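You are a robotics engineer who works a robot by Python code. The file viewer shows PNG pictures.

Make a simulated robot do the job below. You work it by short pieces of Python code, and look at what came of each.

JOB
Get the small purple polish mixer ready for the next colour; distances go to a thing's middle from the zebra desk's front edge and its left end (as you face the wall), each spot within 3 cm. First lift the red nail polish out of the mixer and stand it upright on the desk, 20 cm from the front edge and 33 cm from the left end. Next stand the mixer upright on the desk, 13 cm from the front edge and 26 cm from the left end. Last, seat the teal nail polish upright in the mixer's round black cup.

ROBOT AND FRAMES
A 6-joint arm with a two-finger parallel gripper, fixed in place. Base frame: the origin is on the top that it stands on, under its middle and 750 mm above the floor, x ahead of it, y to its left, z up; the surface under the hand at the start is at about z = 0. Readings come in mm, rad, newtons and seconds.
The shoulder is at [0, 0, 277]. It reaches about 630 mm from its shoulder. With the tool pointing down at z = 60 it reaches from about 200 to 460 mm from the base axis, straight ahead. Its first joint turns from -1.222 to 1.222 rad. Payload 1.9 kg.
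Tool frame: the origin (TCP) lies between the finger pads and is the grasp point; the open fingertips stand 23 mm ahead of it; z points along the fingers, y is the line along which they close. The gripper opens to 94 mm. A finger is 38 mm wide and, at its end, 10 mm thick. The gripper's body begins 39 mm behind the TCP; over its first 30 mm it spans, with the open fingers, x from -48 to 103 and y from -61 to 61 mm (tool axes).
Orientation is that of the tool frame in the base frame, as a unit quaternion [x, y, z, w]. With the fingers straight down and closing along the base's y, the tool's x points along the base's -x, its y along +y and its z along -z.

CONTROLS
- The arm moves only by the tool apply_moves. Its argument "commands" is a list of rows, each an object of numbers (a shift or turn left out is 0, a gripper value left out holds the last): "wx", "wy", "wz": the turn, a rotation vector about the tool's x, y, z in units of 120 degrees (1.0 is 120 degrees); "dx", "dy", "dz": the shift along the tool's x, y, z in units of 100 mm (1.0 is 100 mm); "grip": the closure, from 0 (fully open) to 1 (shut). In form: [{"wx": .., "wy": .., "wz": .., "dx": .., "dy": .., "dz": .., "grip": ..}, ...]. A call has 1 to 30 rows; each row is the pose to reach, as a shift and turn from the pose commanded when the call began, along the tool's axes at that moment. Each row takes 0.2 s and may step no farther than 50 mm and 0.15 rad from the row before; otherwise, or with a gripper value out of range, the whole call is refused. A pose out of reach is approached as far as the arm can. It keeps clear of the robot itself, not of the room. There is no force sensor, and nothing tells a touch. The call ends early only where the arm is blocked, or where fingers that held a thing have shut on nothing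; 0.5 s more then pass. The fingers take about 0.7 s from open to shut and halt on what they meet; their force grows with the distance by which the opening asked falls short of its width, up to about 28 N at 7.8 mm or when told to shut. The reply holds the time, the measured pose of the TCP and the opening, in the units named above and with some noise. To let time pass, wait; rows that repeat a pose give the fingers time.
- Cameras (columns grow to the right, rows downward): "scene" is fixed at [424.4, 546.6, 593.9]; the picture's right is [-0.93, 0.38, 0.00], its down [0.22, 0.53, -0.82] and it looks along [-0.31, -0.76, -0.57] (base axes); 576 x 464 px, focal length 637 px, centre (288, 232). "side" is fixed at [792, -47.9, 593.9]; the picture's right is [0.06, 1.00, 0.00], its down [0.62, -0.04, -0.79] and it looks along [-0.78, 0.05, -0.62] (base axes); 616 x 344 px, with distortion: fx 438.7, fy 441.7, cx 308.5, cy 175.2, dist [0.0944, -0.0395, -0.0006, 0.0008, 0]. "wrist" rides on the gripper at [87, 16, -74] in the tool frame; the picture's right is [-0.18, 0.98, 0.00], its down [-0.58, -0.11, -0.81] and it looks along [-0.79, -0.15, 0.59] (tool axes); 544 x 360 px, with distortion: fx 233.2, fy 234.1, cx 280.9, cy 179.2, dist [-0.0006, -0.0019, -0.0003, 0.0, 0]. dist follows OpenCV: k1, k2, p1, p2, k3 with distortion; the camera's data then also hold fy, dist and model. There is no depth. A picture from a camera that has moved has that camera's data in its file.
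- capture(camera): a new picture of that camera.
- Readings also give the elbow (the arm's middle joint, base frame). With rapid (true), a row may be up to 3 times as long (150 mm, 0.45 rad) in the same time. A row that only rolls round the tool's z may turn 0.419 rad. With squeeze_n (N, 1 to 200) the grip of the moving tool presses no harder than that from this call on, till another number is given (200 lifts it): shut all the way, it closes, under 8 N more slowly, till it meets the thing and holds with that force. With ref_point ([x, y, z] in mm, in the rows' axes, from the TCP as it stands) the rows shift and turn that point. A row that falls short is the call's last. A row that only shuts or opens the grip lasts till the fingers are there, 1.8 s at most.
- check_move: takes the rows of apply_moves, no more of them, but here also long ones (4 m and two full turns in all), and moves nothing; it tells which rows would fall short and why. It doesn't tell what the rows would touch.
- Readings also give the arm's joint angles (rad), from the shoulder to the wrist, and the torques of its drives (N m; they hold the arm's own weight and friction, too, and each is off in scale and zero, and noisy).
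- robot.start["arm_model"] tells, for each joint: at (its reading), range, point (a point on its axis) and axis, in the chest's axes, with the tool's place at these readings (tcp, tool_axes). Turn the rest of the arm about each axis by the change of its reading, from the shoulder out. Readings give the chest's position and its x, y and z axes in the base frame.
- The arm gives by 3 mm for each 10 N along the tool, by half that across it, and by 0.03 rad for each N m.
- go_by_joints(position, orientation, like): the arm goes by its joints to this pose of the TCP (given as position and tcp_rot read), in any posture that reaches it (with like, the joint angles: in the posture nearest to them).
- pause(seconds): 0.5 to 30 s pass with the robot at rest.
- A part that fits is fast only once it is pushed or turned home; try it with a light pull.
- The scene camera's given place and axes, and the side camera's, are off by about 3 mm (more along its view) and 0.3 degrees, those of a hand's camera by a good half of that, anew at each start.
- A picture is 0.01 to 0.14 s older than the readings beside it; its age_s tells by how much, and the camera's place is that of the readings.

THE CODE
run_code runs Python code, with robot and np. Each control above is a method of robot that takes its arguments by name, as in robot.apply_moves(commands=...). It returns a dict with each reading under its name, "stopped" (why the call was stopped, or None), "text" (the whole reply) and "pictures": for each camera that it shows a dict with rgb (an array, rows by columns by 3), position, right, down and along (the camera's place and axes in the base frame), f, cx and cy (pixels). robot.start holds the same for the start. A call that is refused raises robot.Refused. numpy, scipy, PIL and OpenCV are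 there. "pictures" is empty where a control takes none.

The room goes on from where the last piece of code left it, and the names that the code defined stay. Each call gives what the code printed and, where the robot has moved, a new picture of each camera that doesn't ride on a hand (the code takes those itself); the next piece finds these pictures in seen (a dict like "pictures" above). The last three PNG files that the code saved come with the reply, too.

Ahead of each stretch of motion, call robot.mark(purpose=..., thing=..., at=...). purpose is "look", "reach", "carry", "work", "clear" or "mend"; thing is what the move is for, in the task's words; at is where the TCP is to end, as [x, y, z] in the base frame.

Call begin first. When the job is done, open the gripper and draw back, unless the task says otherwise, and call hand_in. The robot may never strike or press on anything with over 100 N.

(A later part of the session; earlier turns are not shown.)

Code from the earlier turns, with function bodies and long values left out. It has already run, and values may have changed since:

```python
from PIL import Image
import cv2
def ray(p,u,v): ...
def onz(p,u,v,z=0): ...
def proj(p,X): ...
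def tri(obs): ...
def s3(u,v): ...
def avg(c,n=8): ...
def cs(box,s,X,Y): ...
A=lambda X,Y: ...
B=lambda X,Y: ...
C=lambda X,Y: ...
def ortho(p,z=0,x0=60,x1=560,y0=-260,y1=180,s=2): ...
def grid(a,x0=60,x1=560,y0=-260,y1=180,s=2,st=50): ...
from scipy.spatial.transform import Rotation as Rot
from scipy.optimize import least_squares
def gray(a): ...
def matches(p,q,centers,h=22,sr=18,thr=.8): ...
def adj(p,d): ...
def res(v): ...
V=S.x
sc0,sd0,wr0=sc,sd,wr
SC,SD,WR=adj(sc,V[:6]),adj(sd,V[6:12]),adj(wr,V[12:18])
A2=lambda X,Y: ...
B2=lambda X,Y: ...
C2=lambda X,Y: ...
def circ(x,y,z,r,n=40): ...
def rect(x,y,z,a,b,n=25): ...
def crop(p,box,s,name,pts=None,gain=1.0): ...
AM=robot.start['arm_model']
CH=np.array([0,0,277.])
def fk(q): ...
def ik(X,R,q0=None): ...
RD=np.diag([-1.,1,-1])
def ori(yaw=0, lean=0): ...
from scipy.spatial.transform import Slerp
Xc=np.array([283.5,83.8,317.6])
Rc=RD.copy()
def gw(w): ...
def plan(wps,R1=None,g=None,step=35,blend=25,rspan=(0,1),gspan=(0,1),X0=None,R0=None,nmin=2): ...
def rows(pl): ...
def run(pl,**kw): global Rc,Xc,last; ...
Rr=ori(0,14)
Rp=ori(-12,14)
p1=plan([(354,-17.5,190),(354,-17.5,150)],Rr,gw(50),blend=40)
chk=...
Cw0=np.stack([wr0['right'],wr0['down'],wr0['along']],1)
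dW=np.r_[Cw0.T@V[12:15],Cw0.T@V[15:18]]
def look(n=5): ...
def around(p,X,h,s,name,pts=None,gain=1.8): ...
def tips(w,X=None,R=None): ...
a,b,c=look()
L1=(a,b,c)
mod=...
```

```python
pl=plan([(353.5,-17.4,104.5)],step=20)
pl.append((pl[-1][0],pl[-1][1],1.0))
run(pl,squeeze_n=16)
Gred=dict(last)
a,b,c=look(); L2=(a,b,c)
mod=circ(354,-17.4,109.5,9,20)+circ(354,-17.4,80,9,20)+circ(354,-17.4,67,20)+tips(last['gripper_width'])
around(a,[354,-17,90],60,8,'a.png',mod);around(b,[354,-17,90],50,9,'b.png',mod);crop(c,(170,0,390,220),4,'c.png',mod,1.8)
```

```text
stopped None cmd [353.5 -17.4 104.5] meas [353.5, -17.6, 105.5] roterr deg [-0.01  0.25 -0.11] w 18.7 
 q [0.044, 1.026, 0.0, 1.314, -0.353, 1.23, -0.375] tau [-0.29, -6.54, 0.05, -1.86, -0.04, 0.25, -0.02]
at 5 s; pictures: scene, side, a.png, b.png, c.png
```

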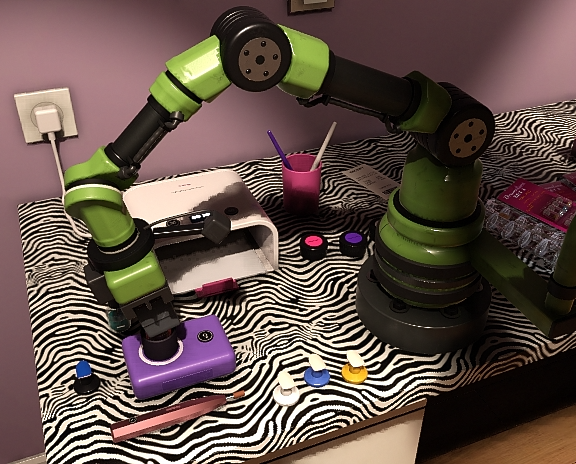

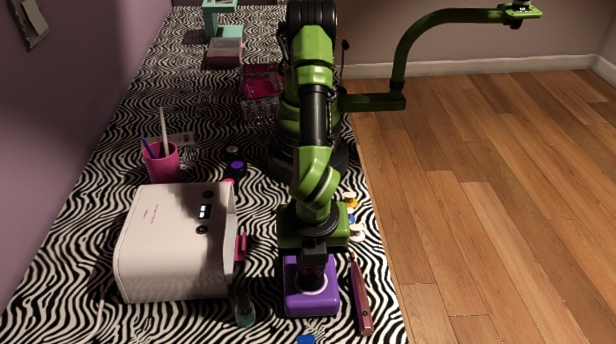

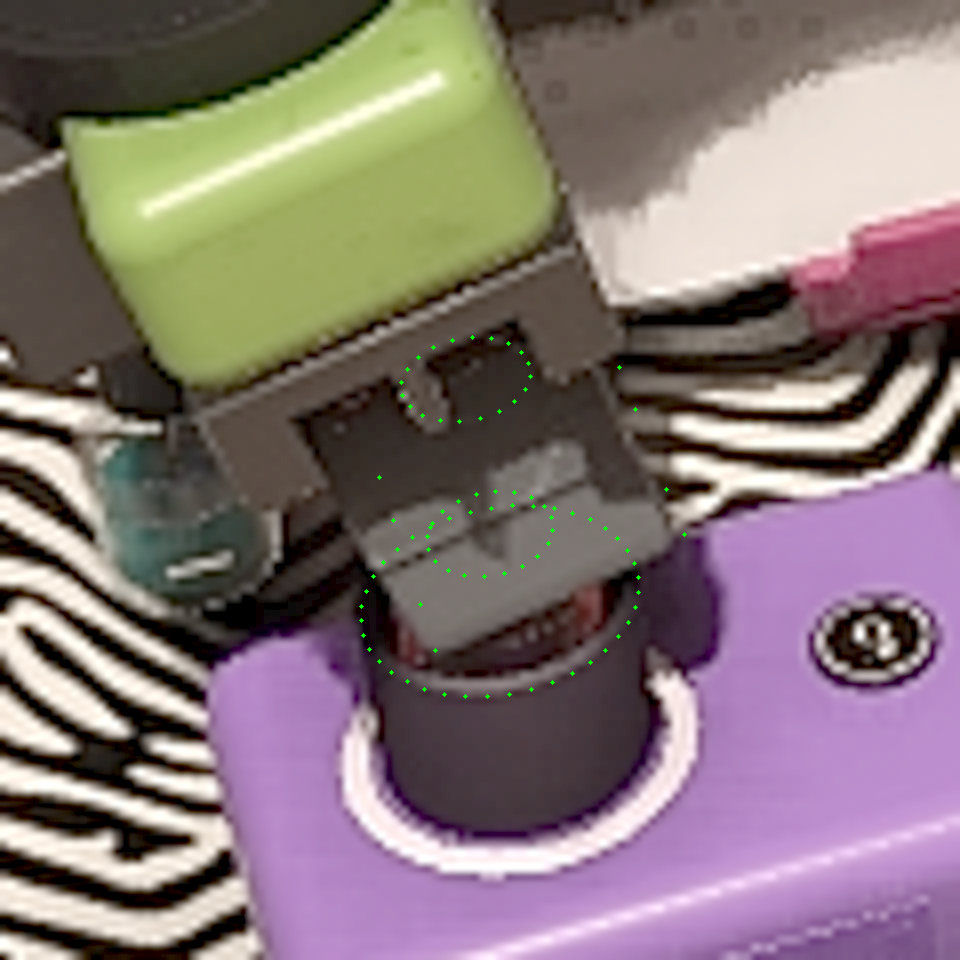

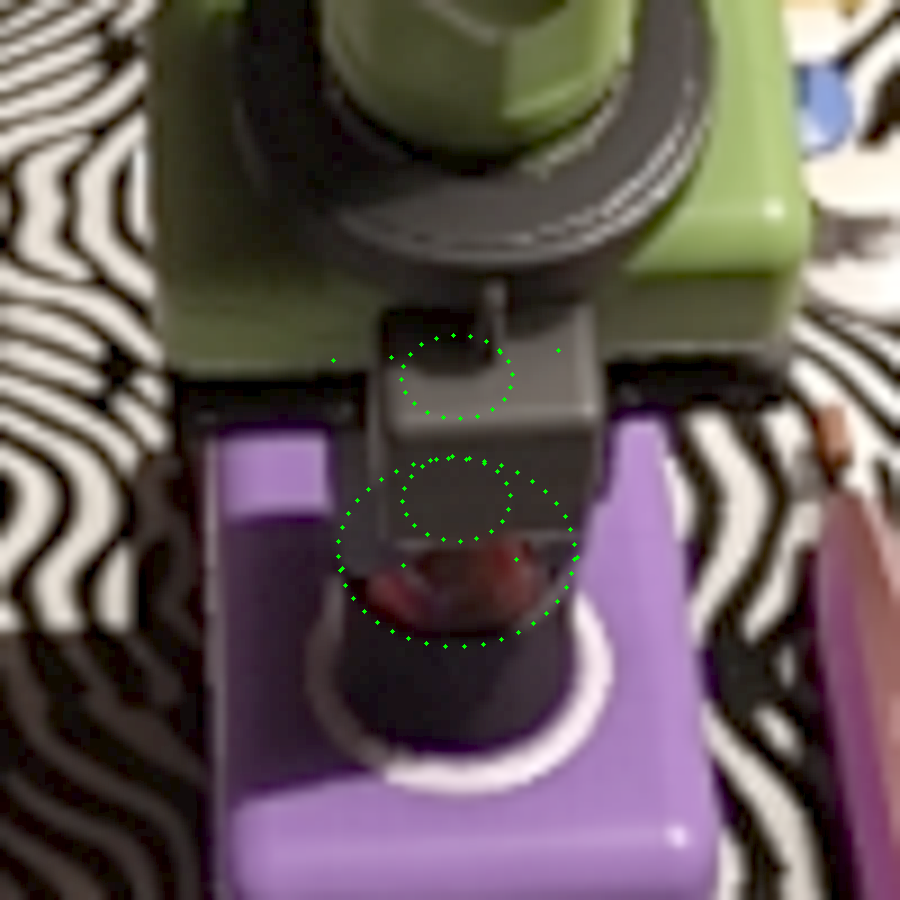

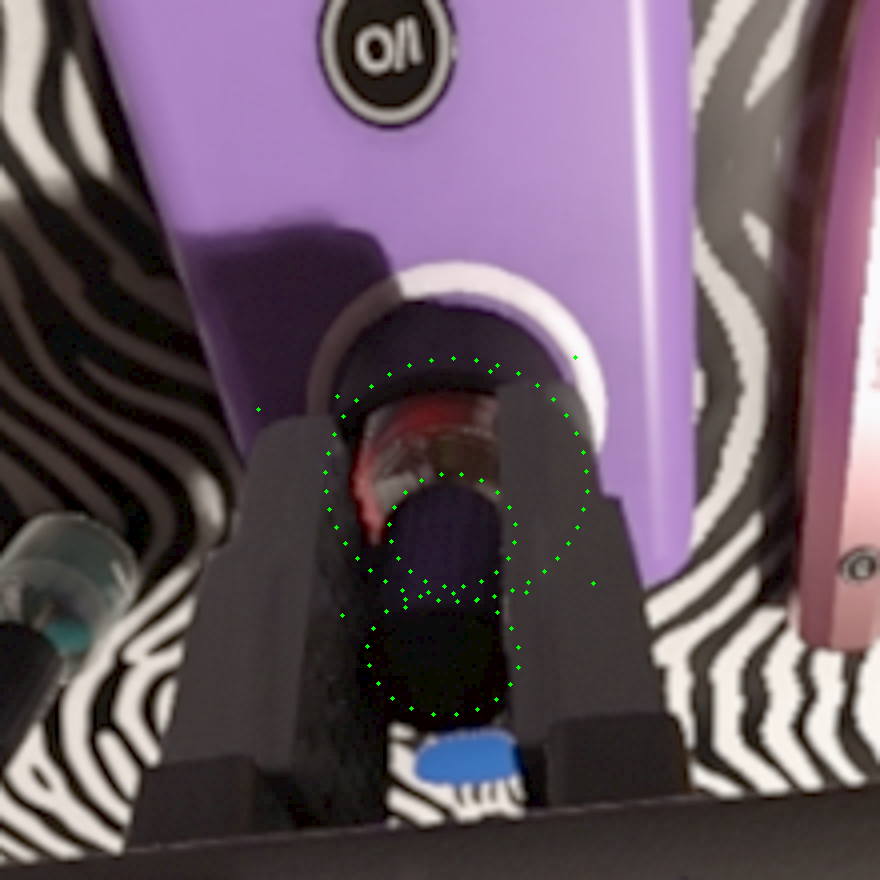

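```python
robot.mark(purpose='carry',thing='red nail polish',at=[170,-79,62])
pl=plan([(353.8,-17.4,166),(170,-79,140),(170,-79,78)],Rp,step=28,blend=26,rspan=(.2,.85))
print(len(pl))
run(pl)
a,b,c=look(8); L3=(a,b,c)
T=np.array(last['position'])
mod=circ(T[0],T[1],T[2]-63,14.5,26)+circ(T[0],T[1],T[2]-25.5,9,20)+tips(last['gripper_width'])
around(a,T-[0,0,40],50,9,'a.png',mod,2);around(b,T-[0,0,40],50,9,'b.png',mod,2);crop(c,(170,0,390,220),4,'c.png',mod,1.8)
```

```text
17
stopped None cmd [170. -79.  78.] meas [169.5, -77.9, 79.8] roterr deg [ 0.39 -0.06  0.15] w 18.3 
 q [0.398, 0.78, 0.0, 2.34, -0.225, 0.305, -0.117] tau [-0.5, -3.94, 0.0, -0.45, 0.0, 0.15, 0.03]
at 9 s; pictures: scene, side, a.png, b.png, c.png
```

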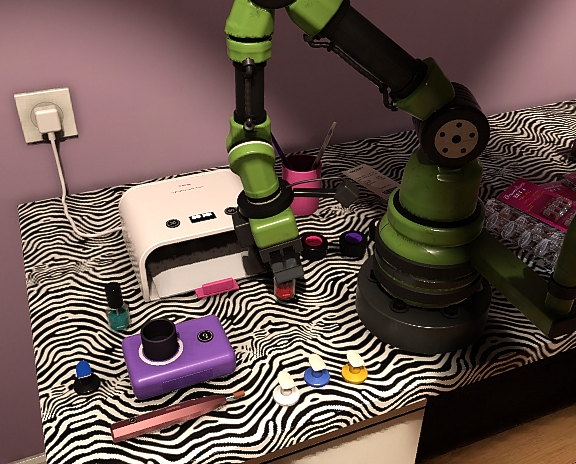

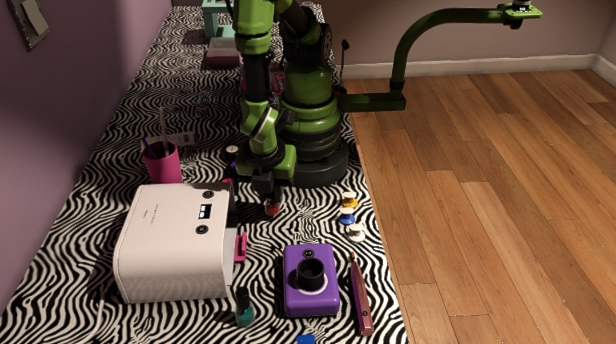

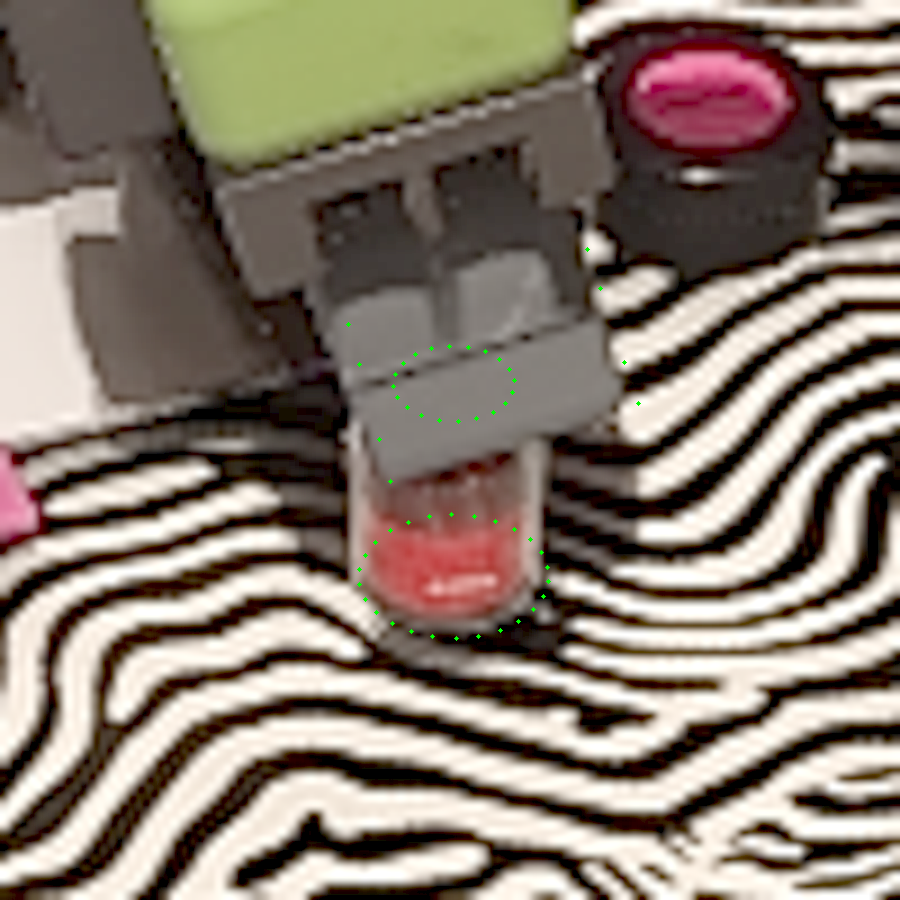

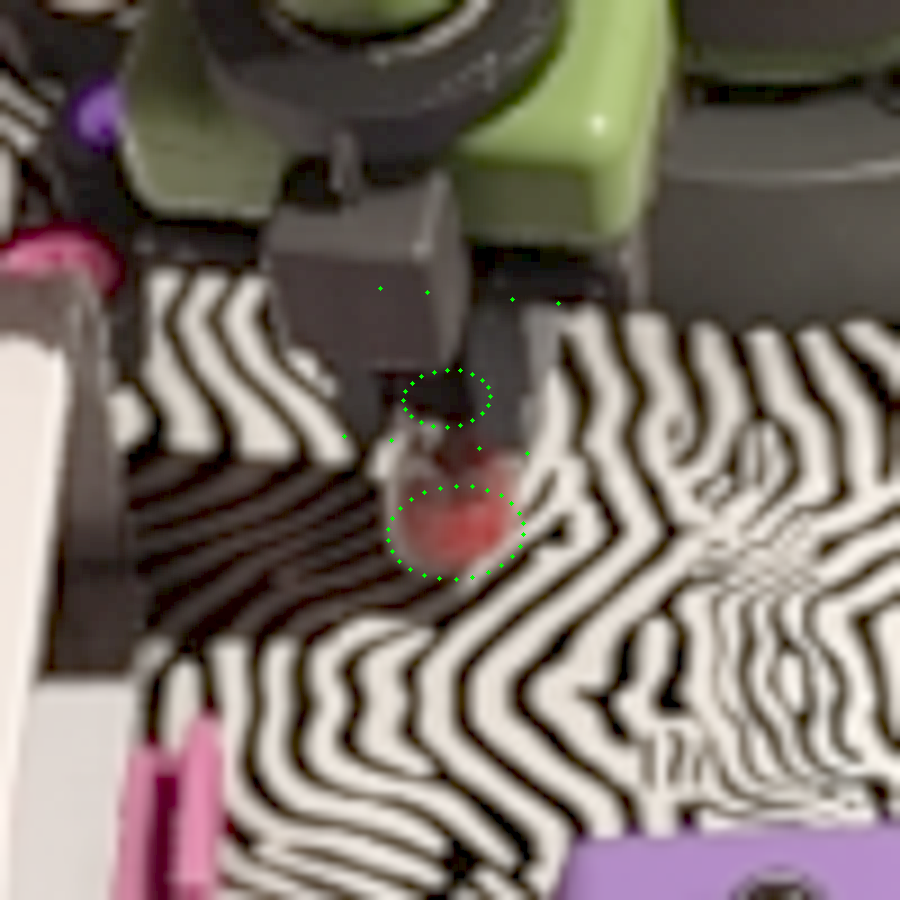

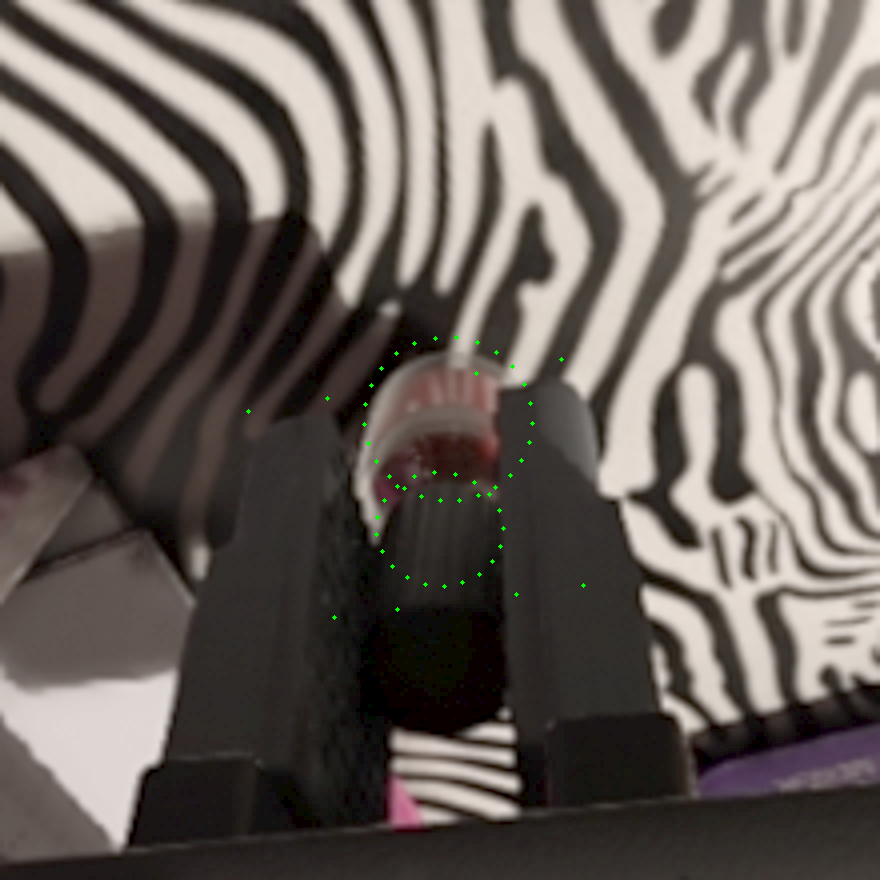

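```python
run(plan([(170,-79,61)],step=7))
a,b,c=look(8); L4=(a,b,c)
T=np.array(last['position'])
mod=circ(T[0],T[1],0,14.5,26)+tips(last['gripper_width'])
around(a,T-[0,0,40],50,9,'a.png',mod,2);around(b,T-[0,0,40],50,9,'b.png',mod,2);crop(c,(170,0,390,220),4,'c.png',mod,1.8)
```

```text
stopped None cmd [170. -79.  61.] meas [170.4, -79.8, 61.8] roterr deg [ 0.39 -0.06  0.15] w 18.3 
 q [0.401, 0.86, 0.0, 2.318, -0.253, 0.243, -0.058] tau [-0.71, -4.66, -0.02, -0.24, -0.05, 0.15, 0.04]
at 10 s; pictures: scene, side, a.png, b.png, c.png
```

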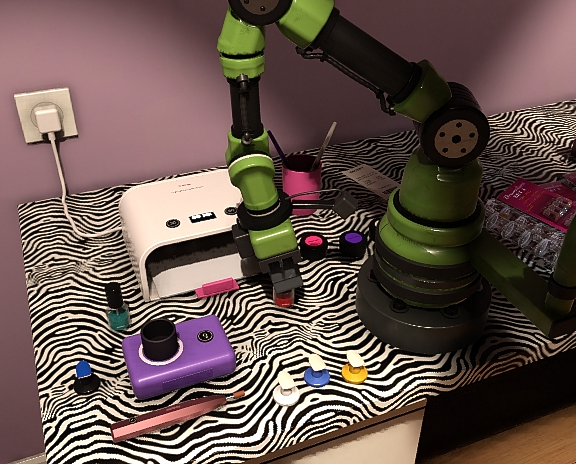

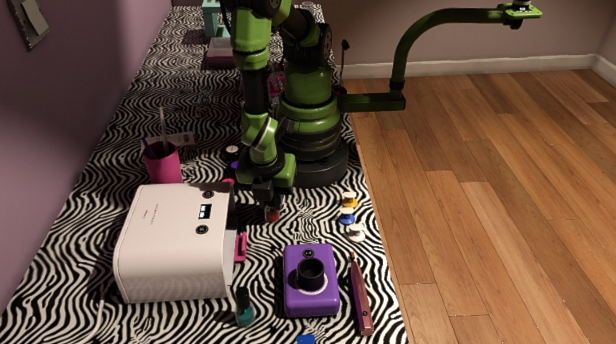

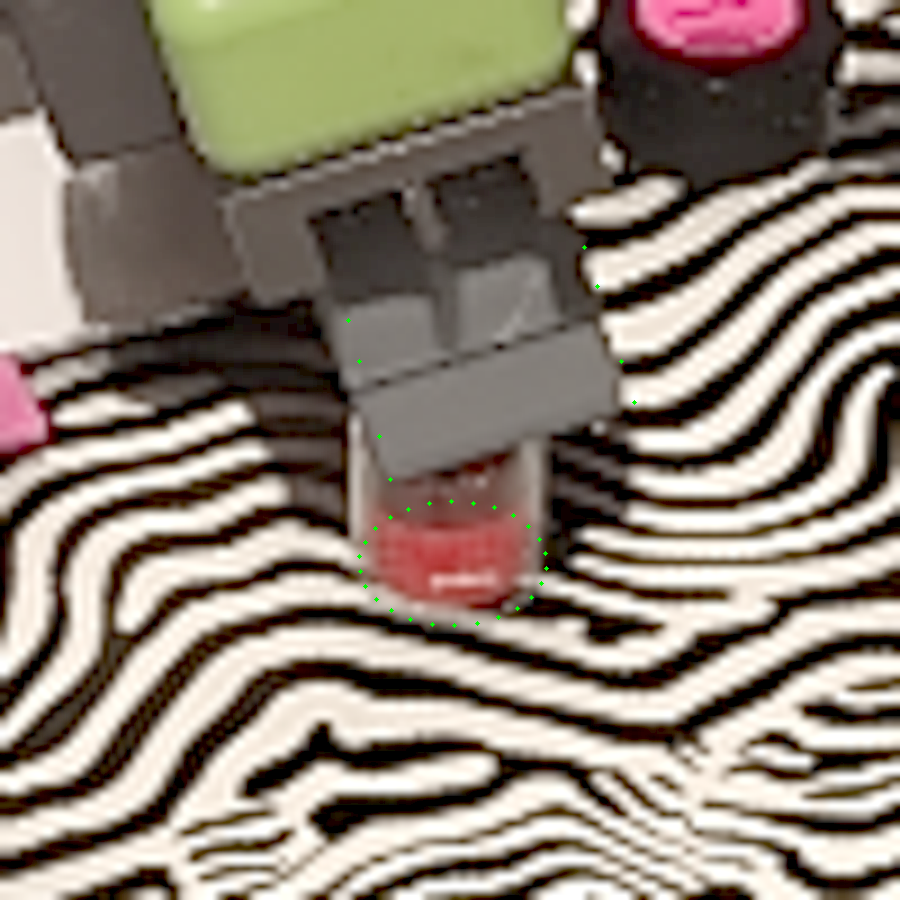

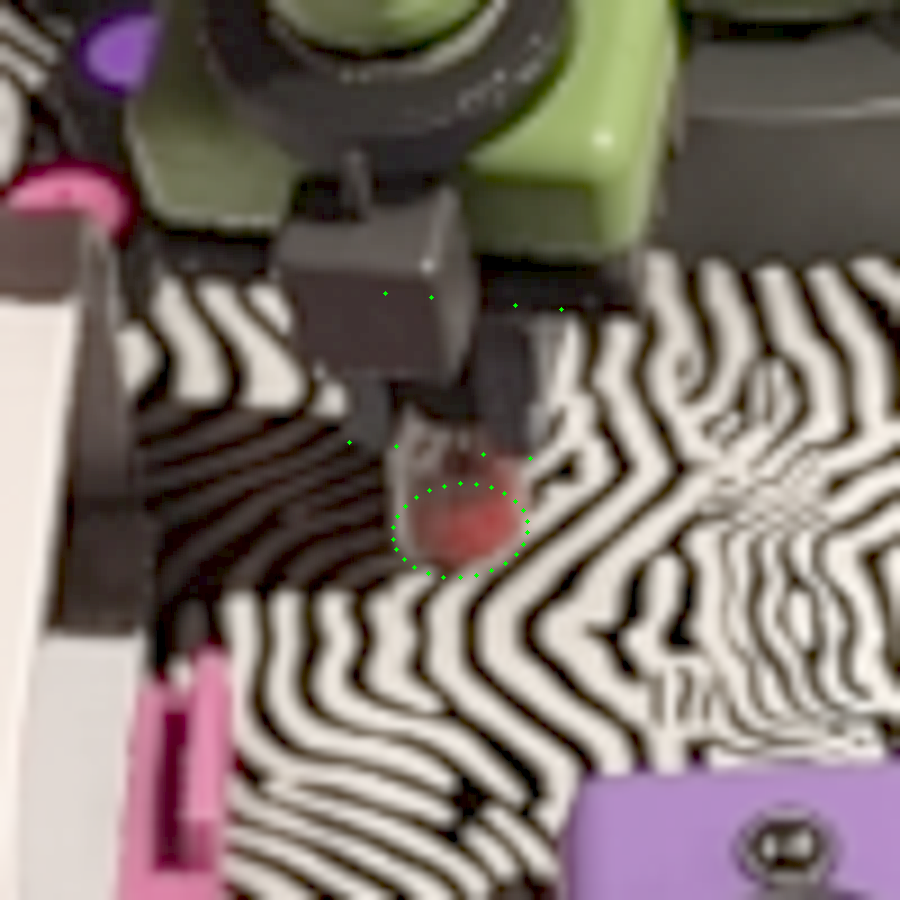

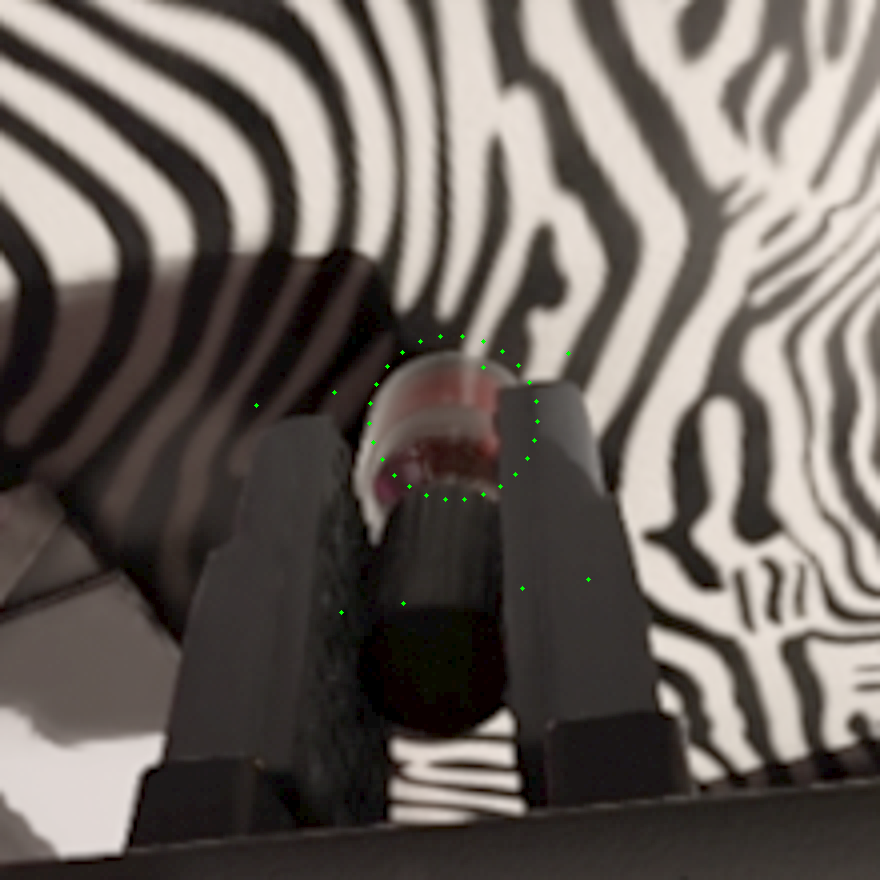

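```python
ims=[np.array(Image.fromarray(L[2]['rgb']).crop((250,80,310,200)).resize((420,840),Image.BICUBIC)) for L in (L2,L3,L4)]
Image.fromarray((255*(np.hstack(ims)/255)**.5).astype(np.uint8)).save('c.png')
for L in (L2,L3,L4): print(L[2]['rgb'][178:190,277:283].mean((1,2)).round())
a,b,c=L4
mod=circ(354,-17.2,67,20)+circ(354,-17.2,67,17)+circ(354,-17.2,42,17)
around(a,[340,-17,30],60,9,'a.png',mod,2.2);around(b,[340,-17,30],45,11,'b.png',mod,2.2)
def purple(p):
    r=p['rgb'].astype(float); return (r[...,2]-r[...,1])/(r.sum(2)+30)
for nm,p,z in [('side',b,26),('w1',L1[2],28),('w2',L2[2],28)]:
    pm=purple(p).astype(np.float32)
    for x in (295,310,325,340,370):
        ys=np.arange(-80,45,.25); uv=proj(p,np.c_[np.full(len(ys),x),ys,np.full(len(ys),z)]).astype(np.float32)
        v=cv2.remap(pm,uv[None,:,0],uv[None,:,1],cv2.INTER_LINEAR)[0]
        k=np.where(v>.08)[0]
        if len(k): print(nm,x,ys[k[0]],ys[k[-1]],(ys[k[0]]+ys[k[-1]])/2,ys[k[-1]]-ys[k[0]])
```

```text
[ 0.  0.  0.  0.  1. 20. 60. 80. 70. 66. 69. 71.]
[  0.   0.   0.   0.   0.   2.  34. 104. 167. 164.  98.  46.]
[  0.   0.   0.   0.   0.   1.   5.  35. 107. 175. 189. 154.]
side 295 -58.75 28.0 -15.375 86.75
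side 310 -58.75 25.25 -16.75 84.0
side 325 -59.0 29.0 -15.0 88.0
side 340 -58.25 25.5 -16.375 83.75
side 370 -60.5 27.5 -16.5 88.0
w1 295 -61.0 -32.5 -46.75 28.5
w1 310 -61.0 26.0 -17.5 87.0
w1 325 -60.25 26.5 -16.875 86.75
w1 340 -60.75 25.75 -17.5 86.5
w1 370 -60.75 25.5 -17.625 86.25
w2 295 -62.75 -28.0 -45.375 34.75
w2 310 -63.0 24.5 -19.25 87.5
w2 325 -61.25 25.0 -18.125 86.25
w2 340 -62.75 24.5 -19.125 87.25
w2 370 5.75 25.25 15.5 19.5
at 10 s; pictures: c.png, a.png, b.png
```

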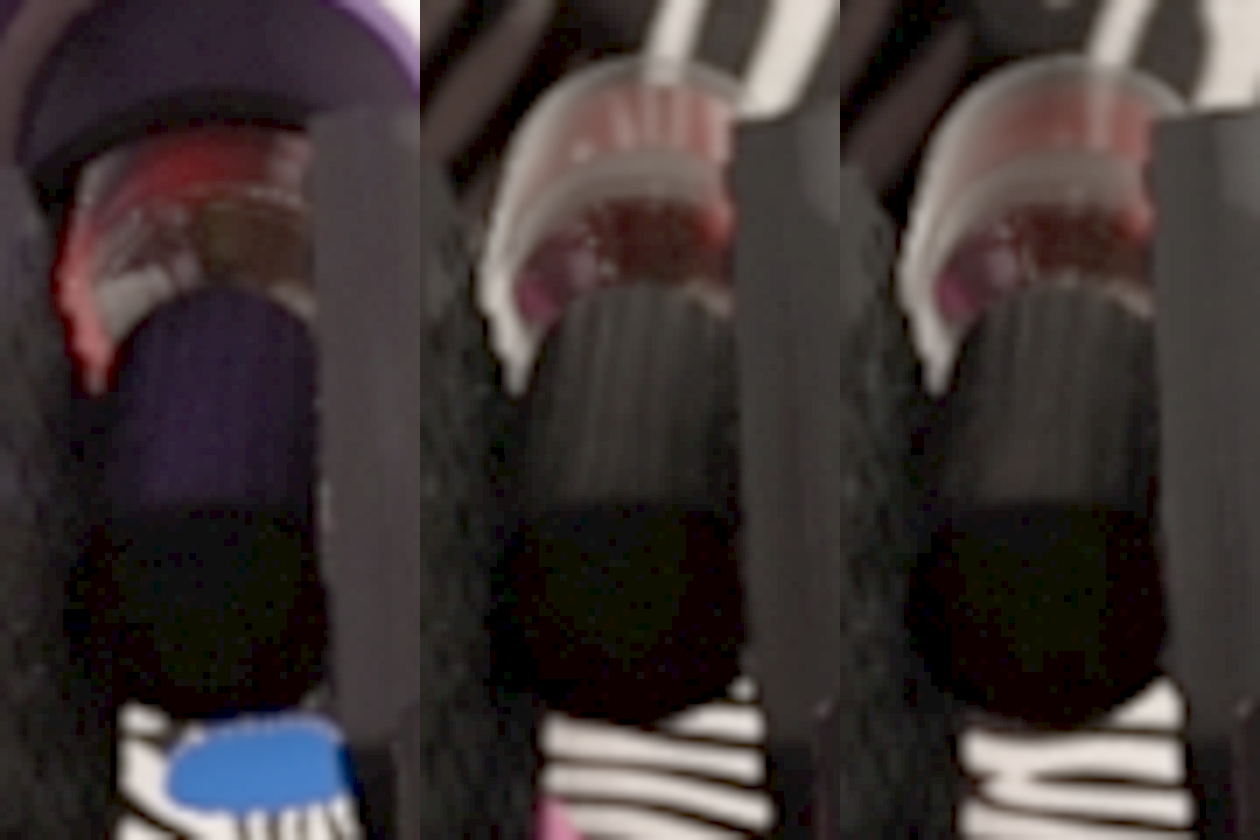

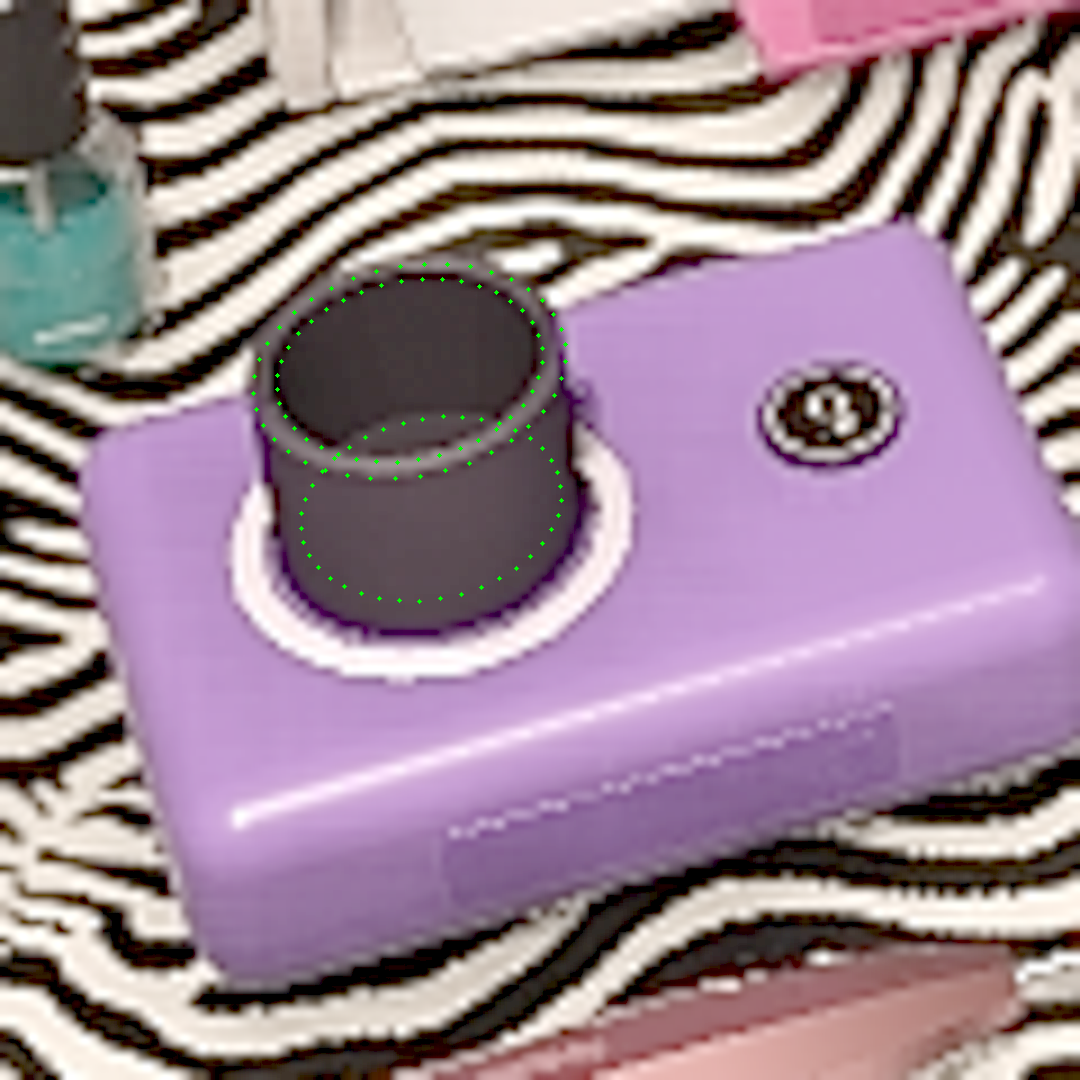

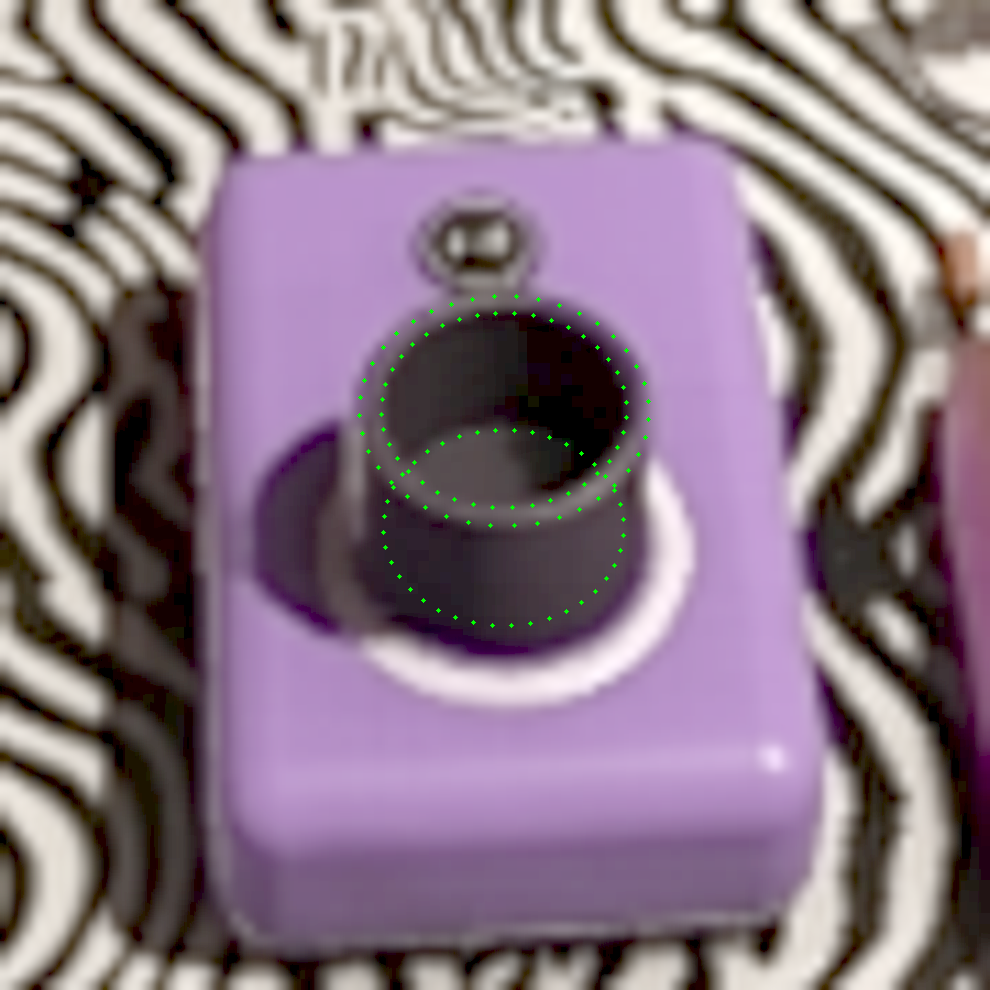

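```python
robot.mark(purpose='clear',thing='red nail polish',at=[170,-79,61])
run([(Xc,Rc,gw(46))])
Rm=ori(0,8)
print(ik(np.array([243,-10,37.]),Rm)[0])
robot.mark(purpose='reach',thing='purple polish mixer',at=[337,-17.2,37])
pl=plan([(171,-79,128),(337,-17.2,128),(337,-17.2,76)],Rm,g=0.0,step=32,blend=30,rspan=(.18,.75),gspan=(.3,1))
print(len(pl))
run(pl)
a,b,c=look(6); L5=(a,b,c)
T=np.array(last['position'])
mod=rect(334,-17.2,28,60,43)+tips(94)+tips(94,np.array([337,-17.2,50]),Rm)+circ(354,-17.2,68,20)
around(a,T-[0,0,30],70,7,'a.png',mod,2);around(b,T-[0,0,30],55,9,'b.png',mod,2);crop(c,(60,0,500,240),3,'c.png',mod,1.8)
```

```text
stopped None cmd [170. -79.  61.] meas [170.6, -79.8, 61.7] roterr deg [ 0.39 -0.06  0.15] w 46.6 
 q [0.401, 0.86, 0.0, 2.316, -0.253, 0.241, -0.058] tau [-0.28, -4.39, -0.03, -0.14, 0.02, 0.18, -0.05]
[ 0.04  0.97 -0.    2.09 -0.09  0.25 -0.08]
13
stopped None cmd [337.  -17.2  76. ] meas [337.4, -17.9, 75.9] roterr deg [ 0.11  0.26 -0.01] w 94.0 
 q [0.049, 0.995, 0.0, 1.56, -0.23, 0.848, -0.262] tau [-0.39, -6.34, 0.01, -1.36, 0.08, 0.07, 0.05]
at 14 s; pictures: scene, side, a.png, b.png, c.png
```

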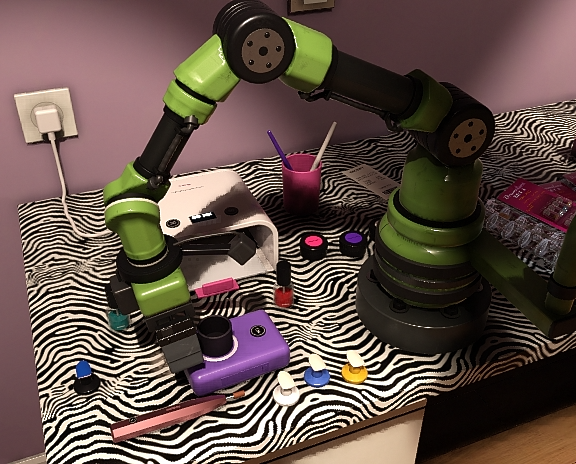

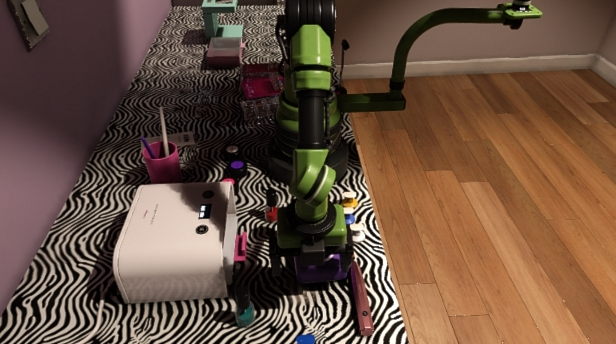

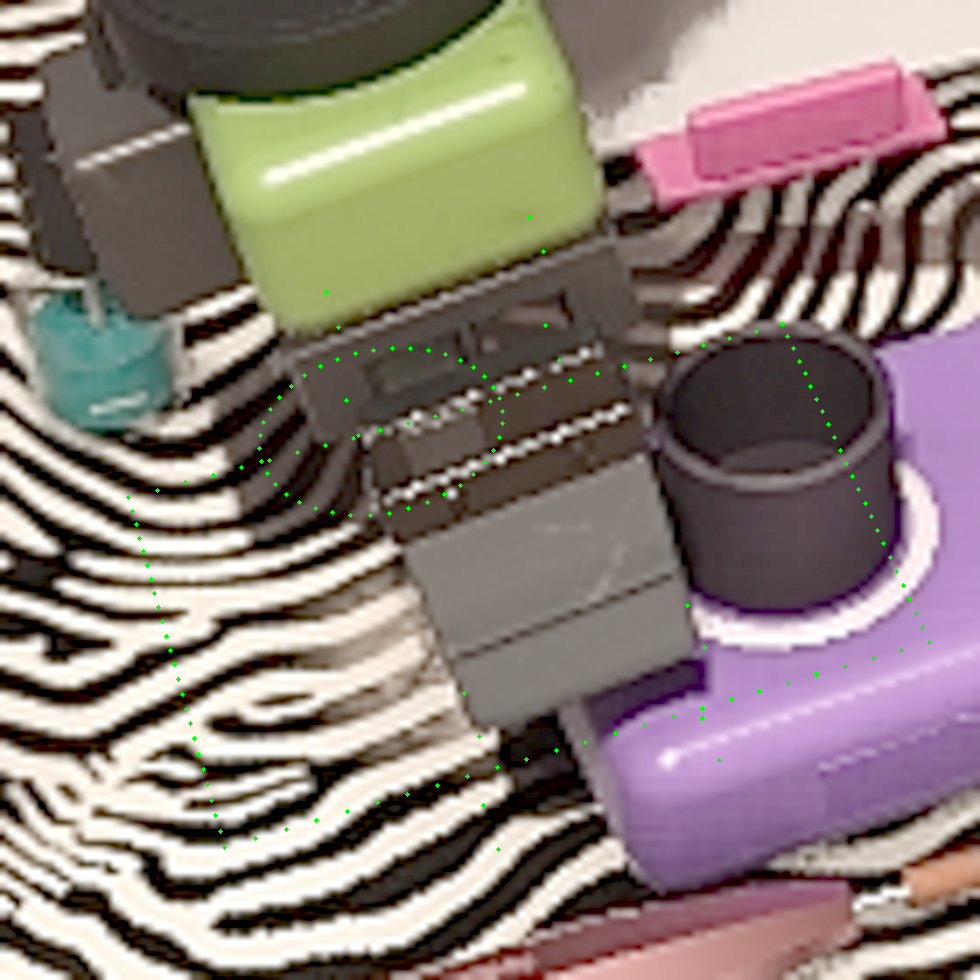

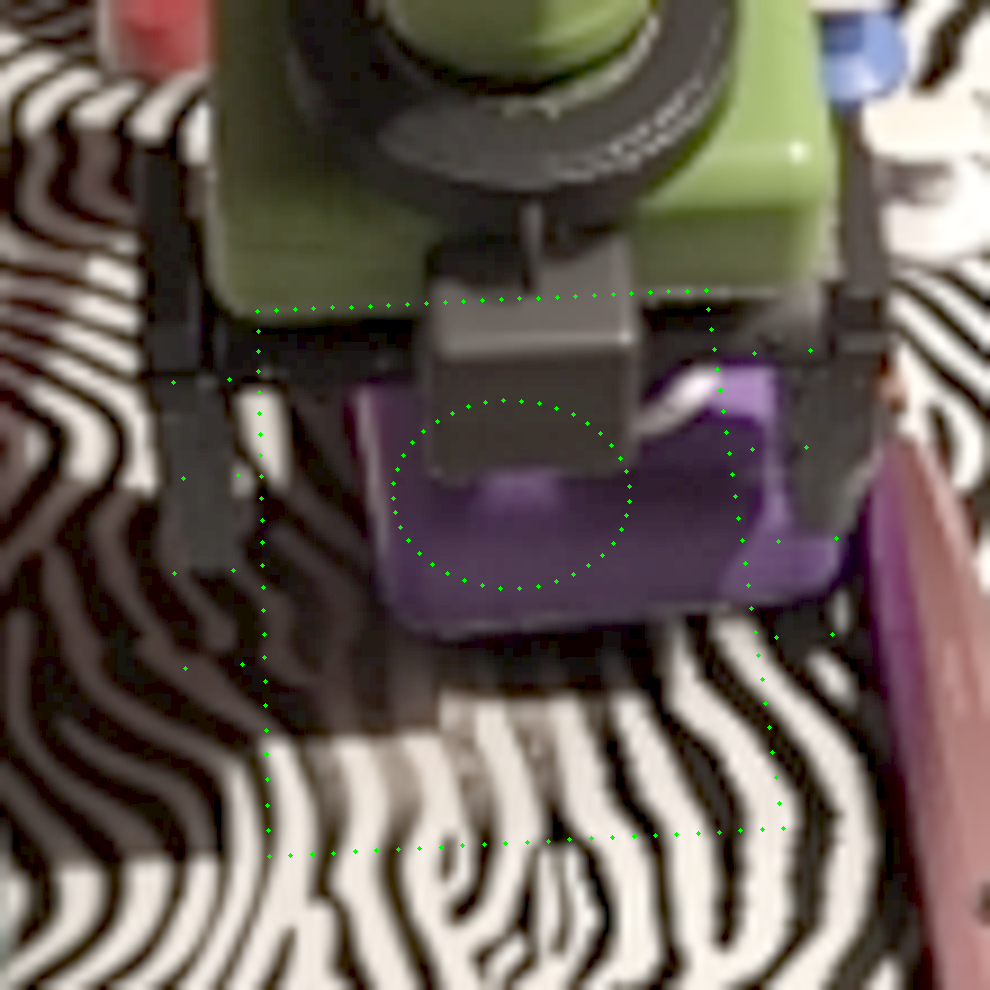

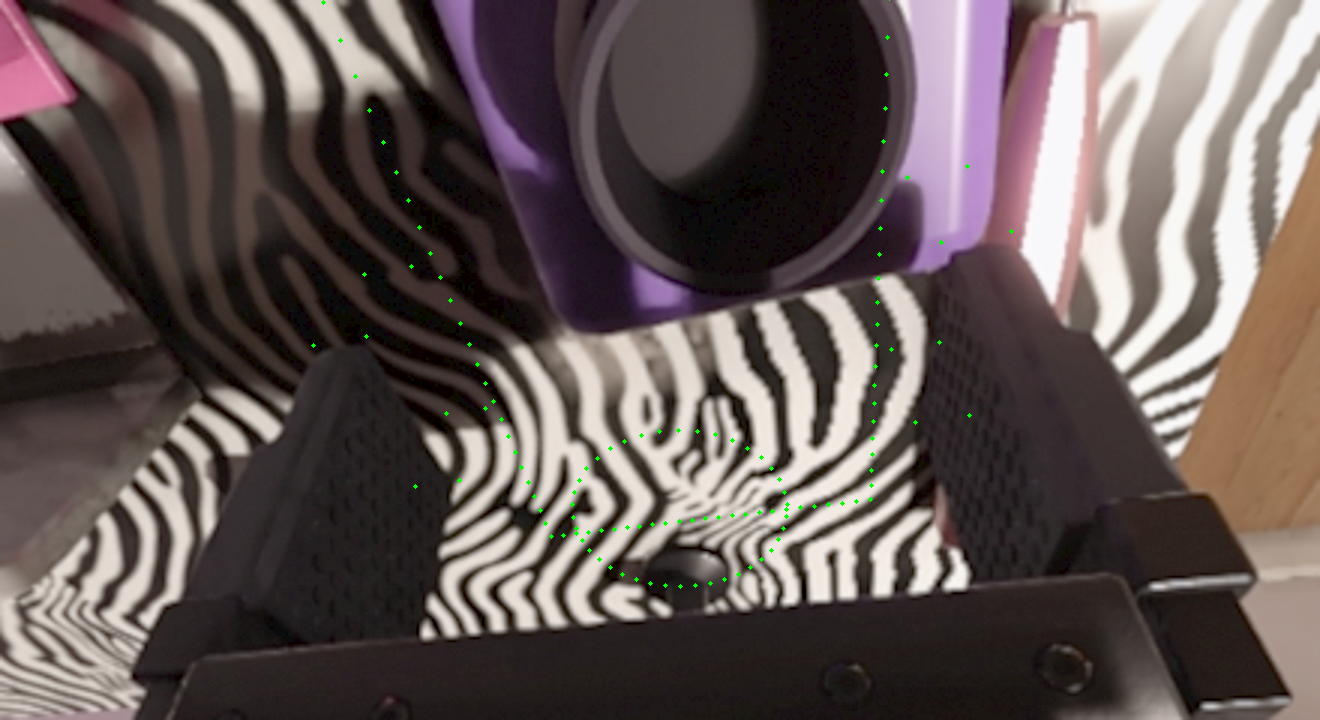

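```python
import time
time.sleep(1.0)
a,b,c=look(8); L6=(a,b,c)
print('diff',[float(np.abs(x['rgb'].astype(float)-y['rgb']).mean()) for x,y in zip(L5,L6)],[float(np.abs(x['rgb'].astype(float)-y['rgb']).max()) for x,y in zip(L5,L6)])
kw=dict(x0=180,x1=380,y0=-90,y1=90,s=5)
Image.fromarray(grid((255*(ortho(a,36,**kw)/255)**.6).astype(np.uint8),st=20,**kw)).save('a.png')
kw2=dict(x0=250,x1=350,y0=-60,y1=60,s=7)
Image.fromarray(np.hstack([grid((255*(ortho(c,z,**kw2)/255)**.5).astype(np.uint8),st=20,**kw2) for z in (68,29)])).save('c.png')
Image.fromarray(np.hstack([L4[0]['rgb'][240:464,50:400],a['rgb'][240:464,50:400]])).resize((1750,560),Image.LANCZOS).save('b.png')
```

```text
diff [0.31731671056832694, 0.3220986861975234, 1.9559572440087145] [2.0, 2.0, 9.0]
at 14 s; pictures: a.png, c.png, b.png
```

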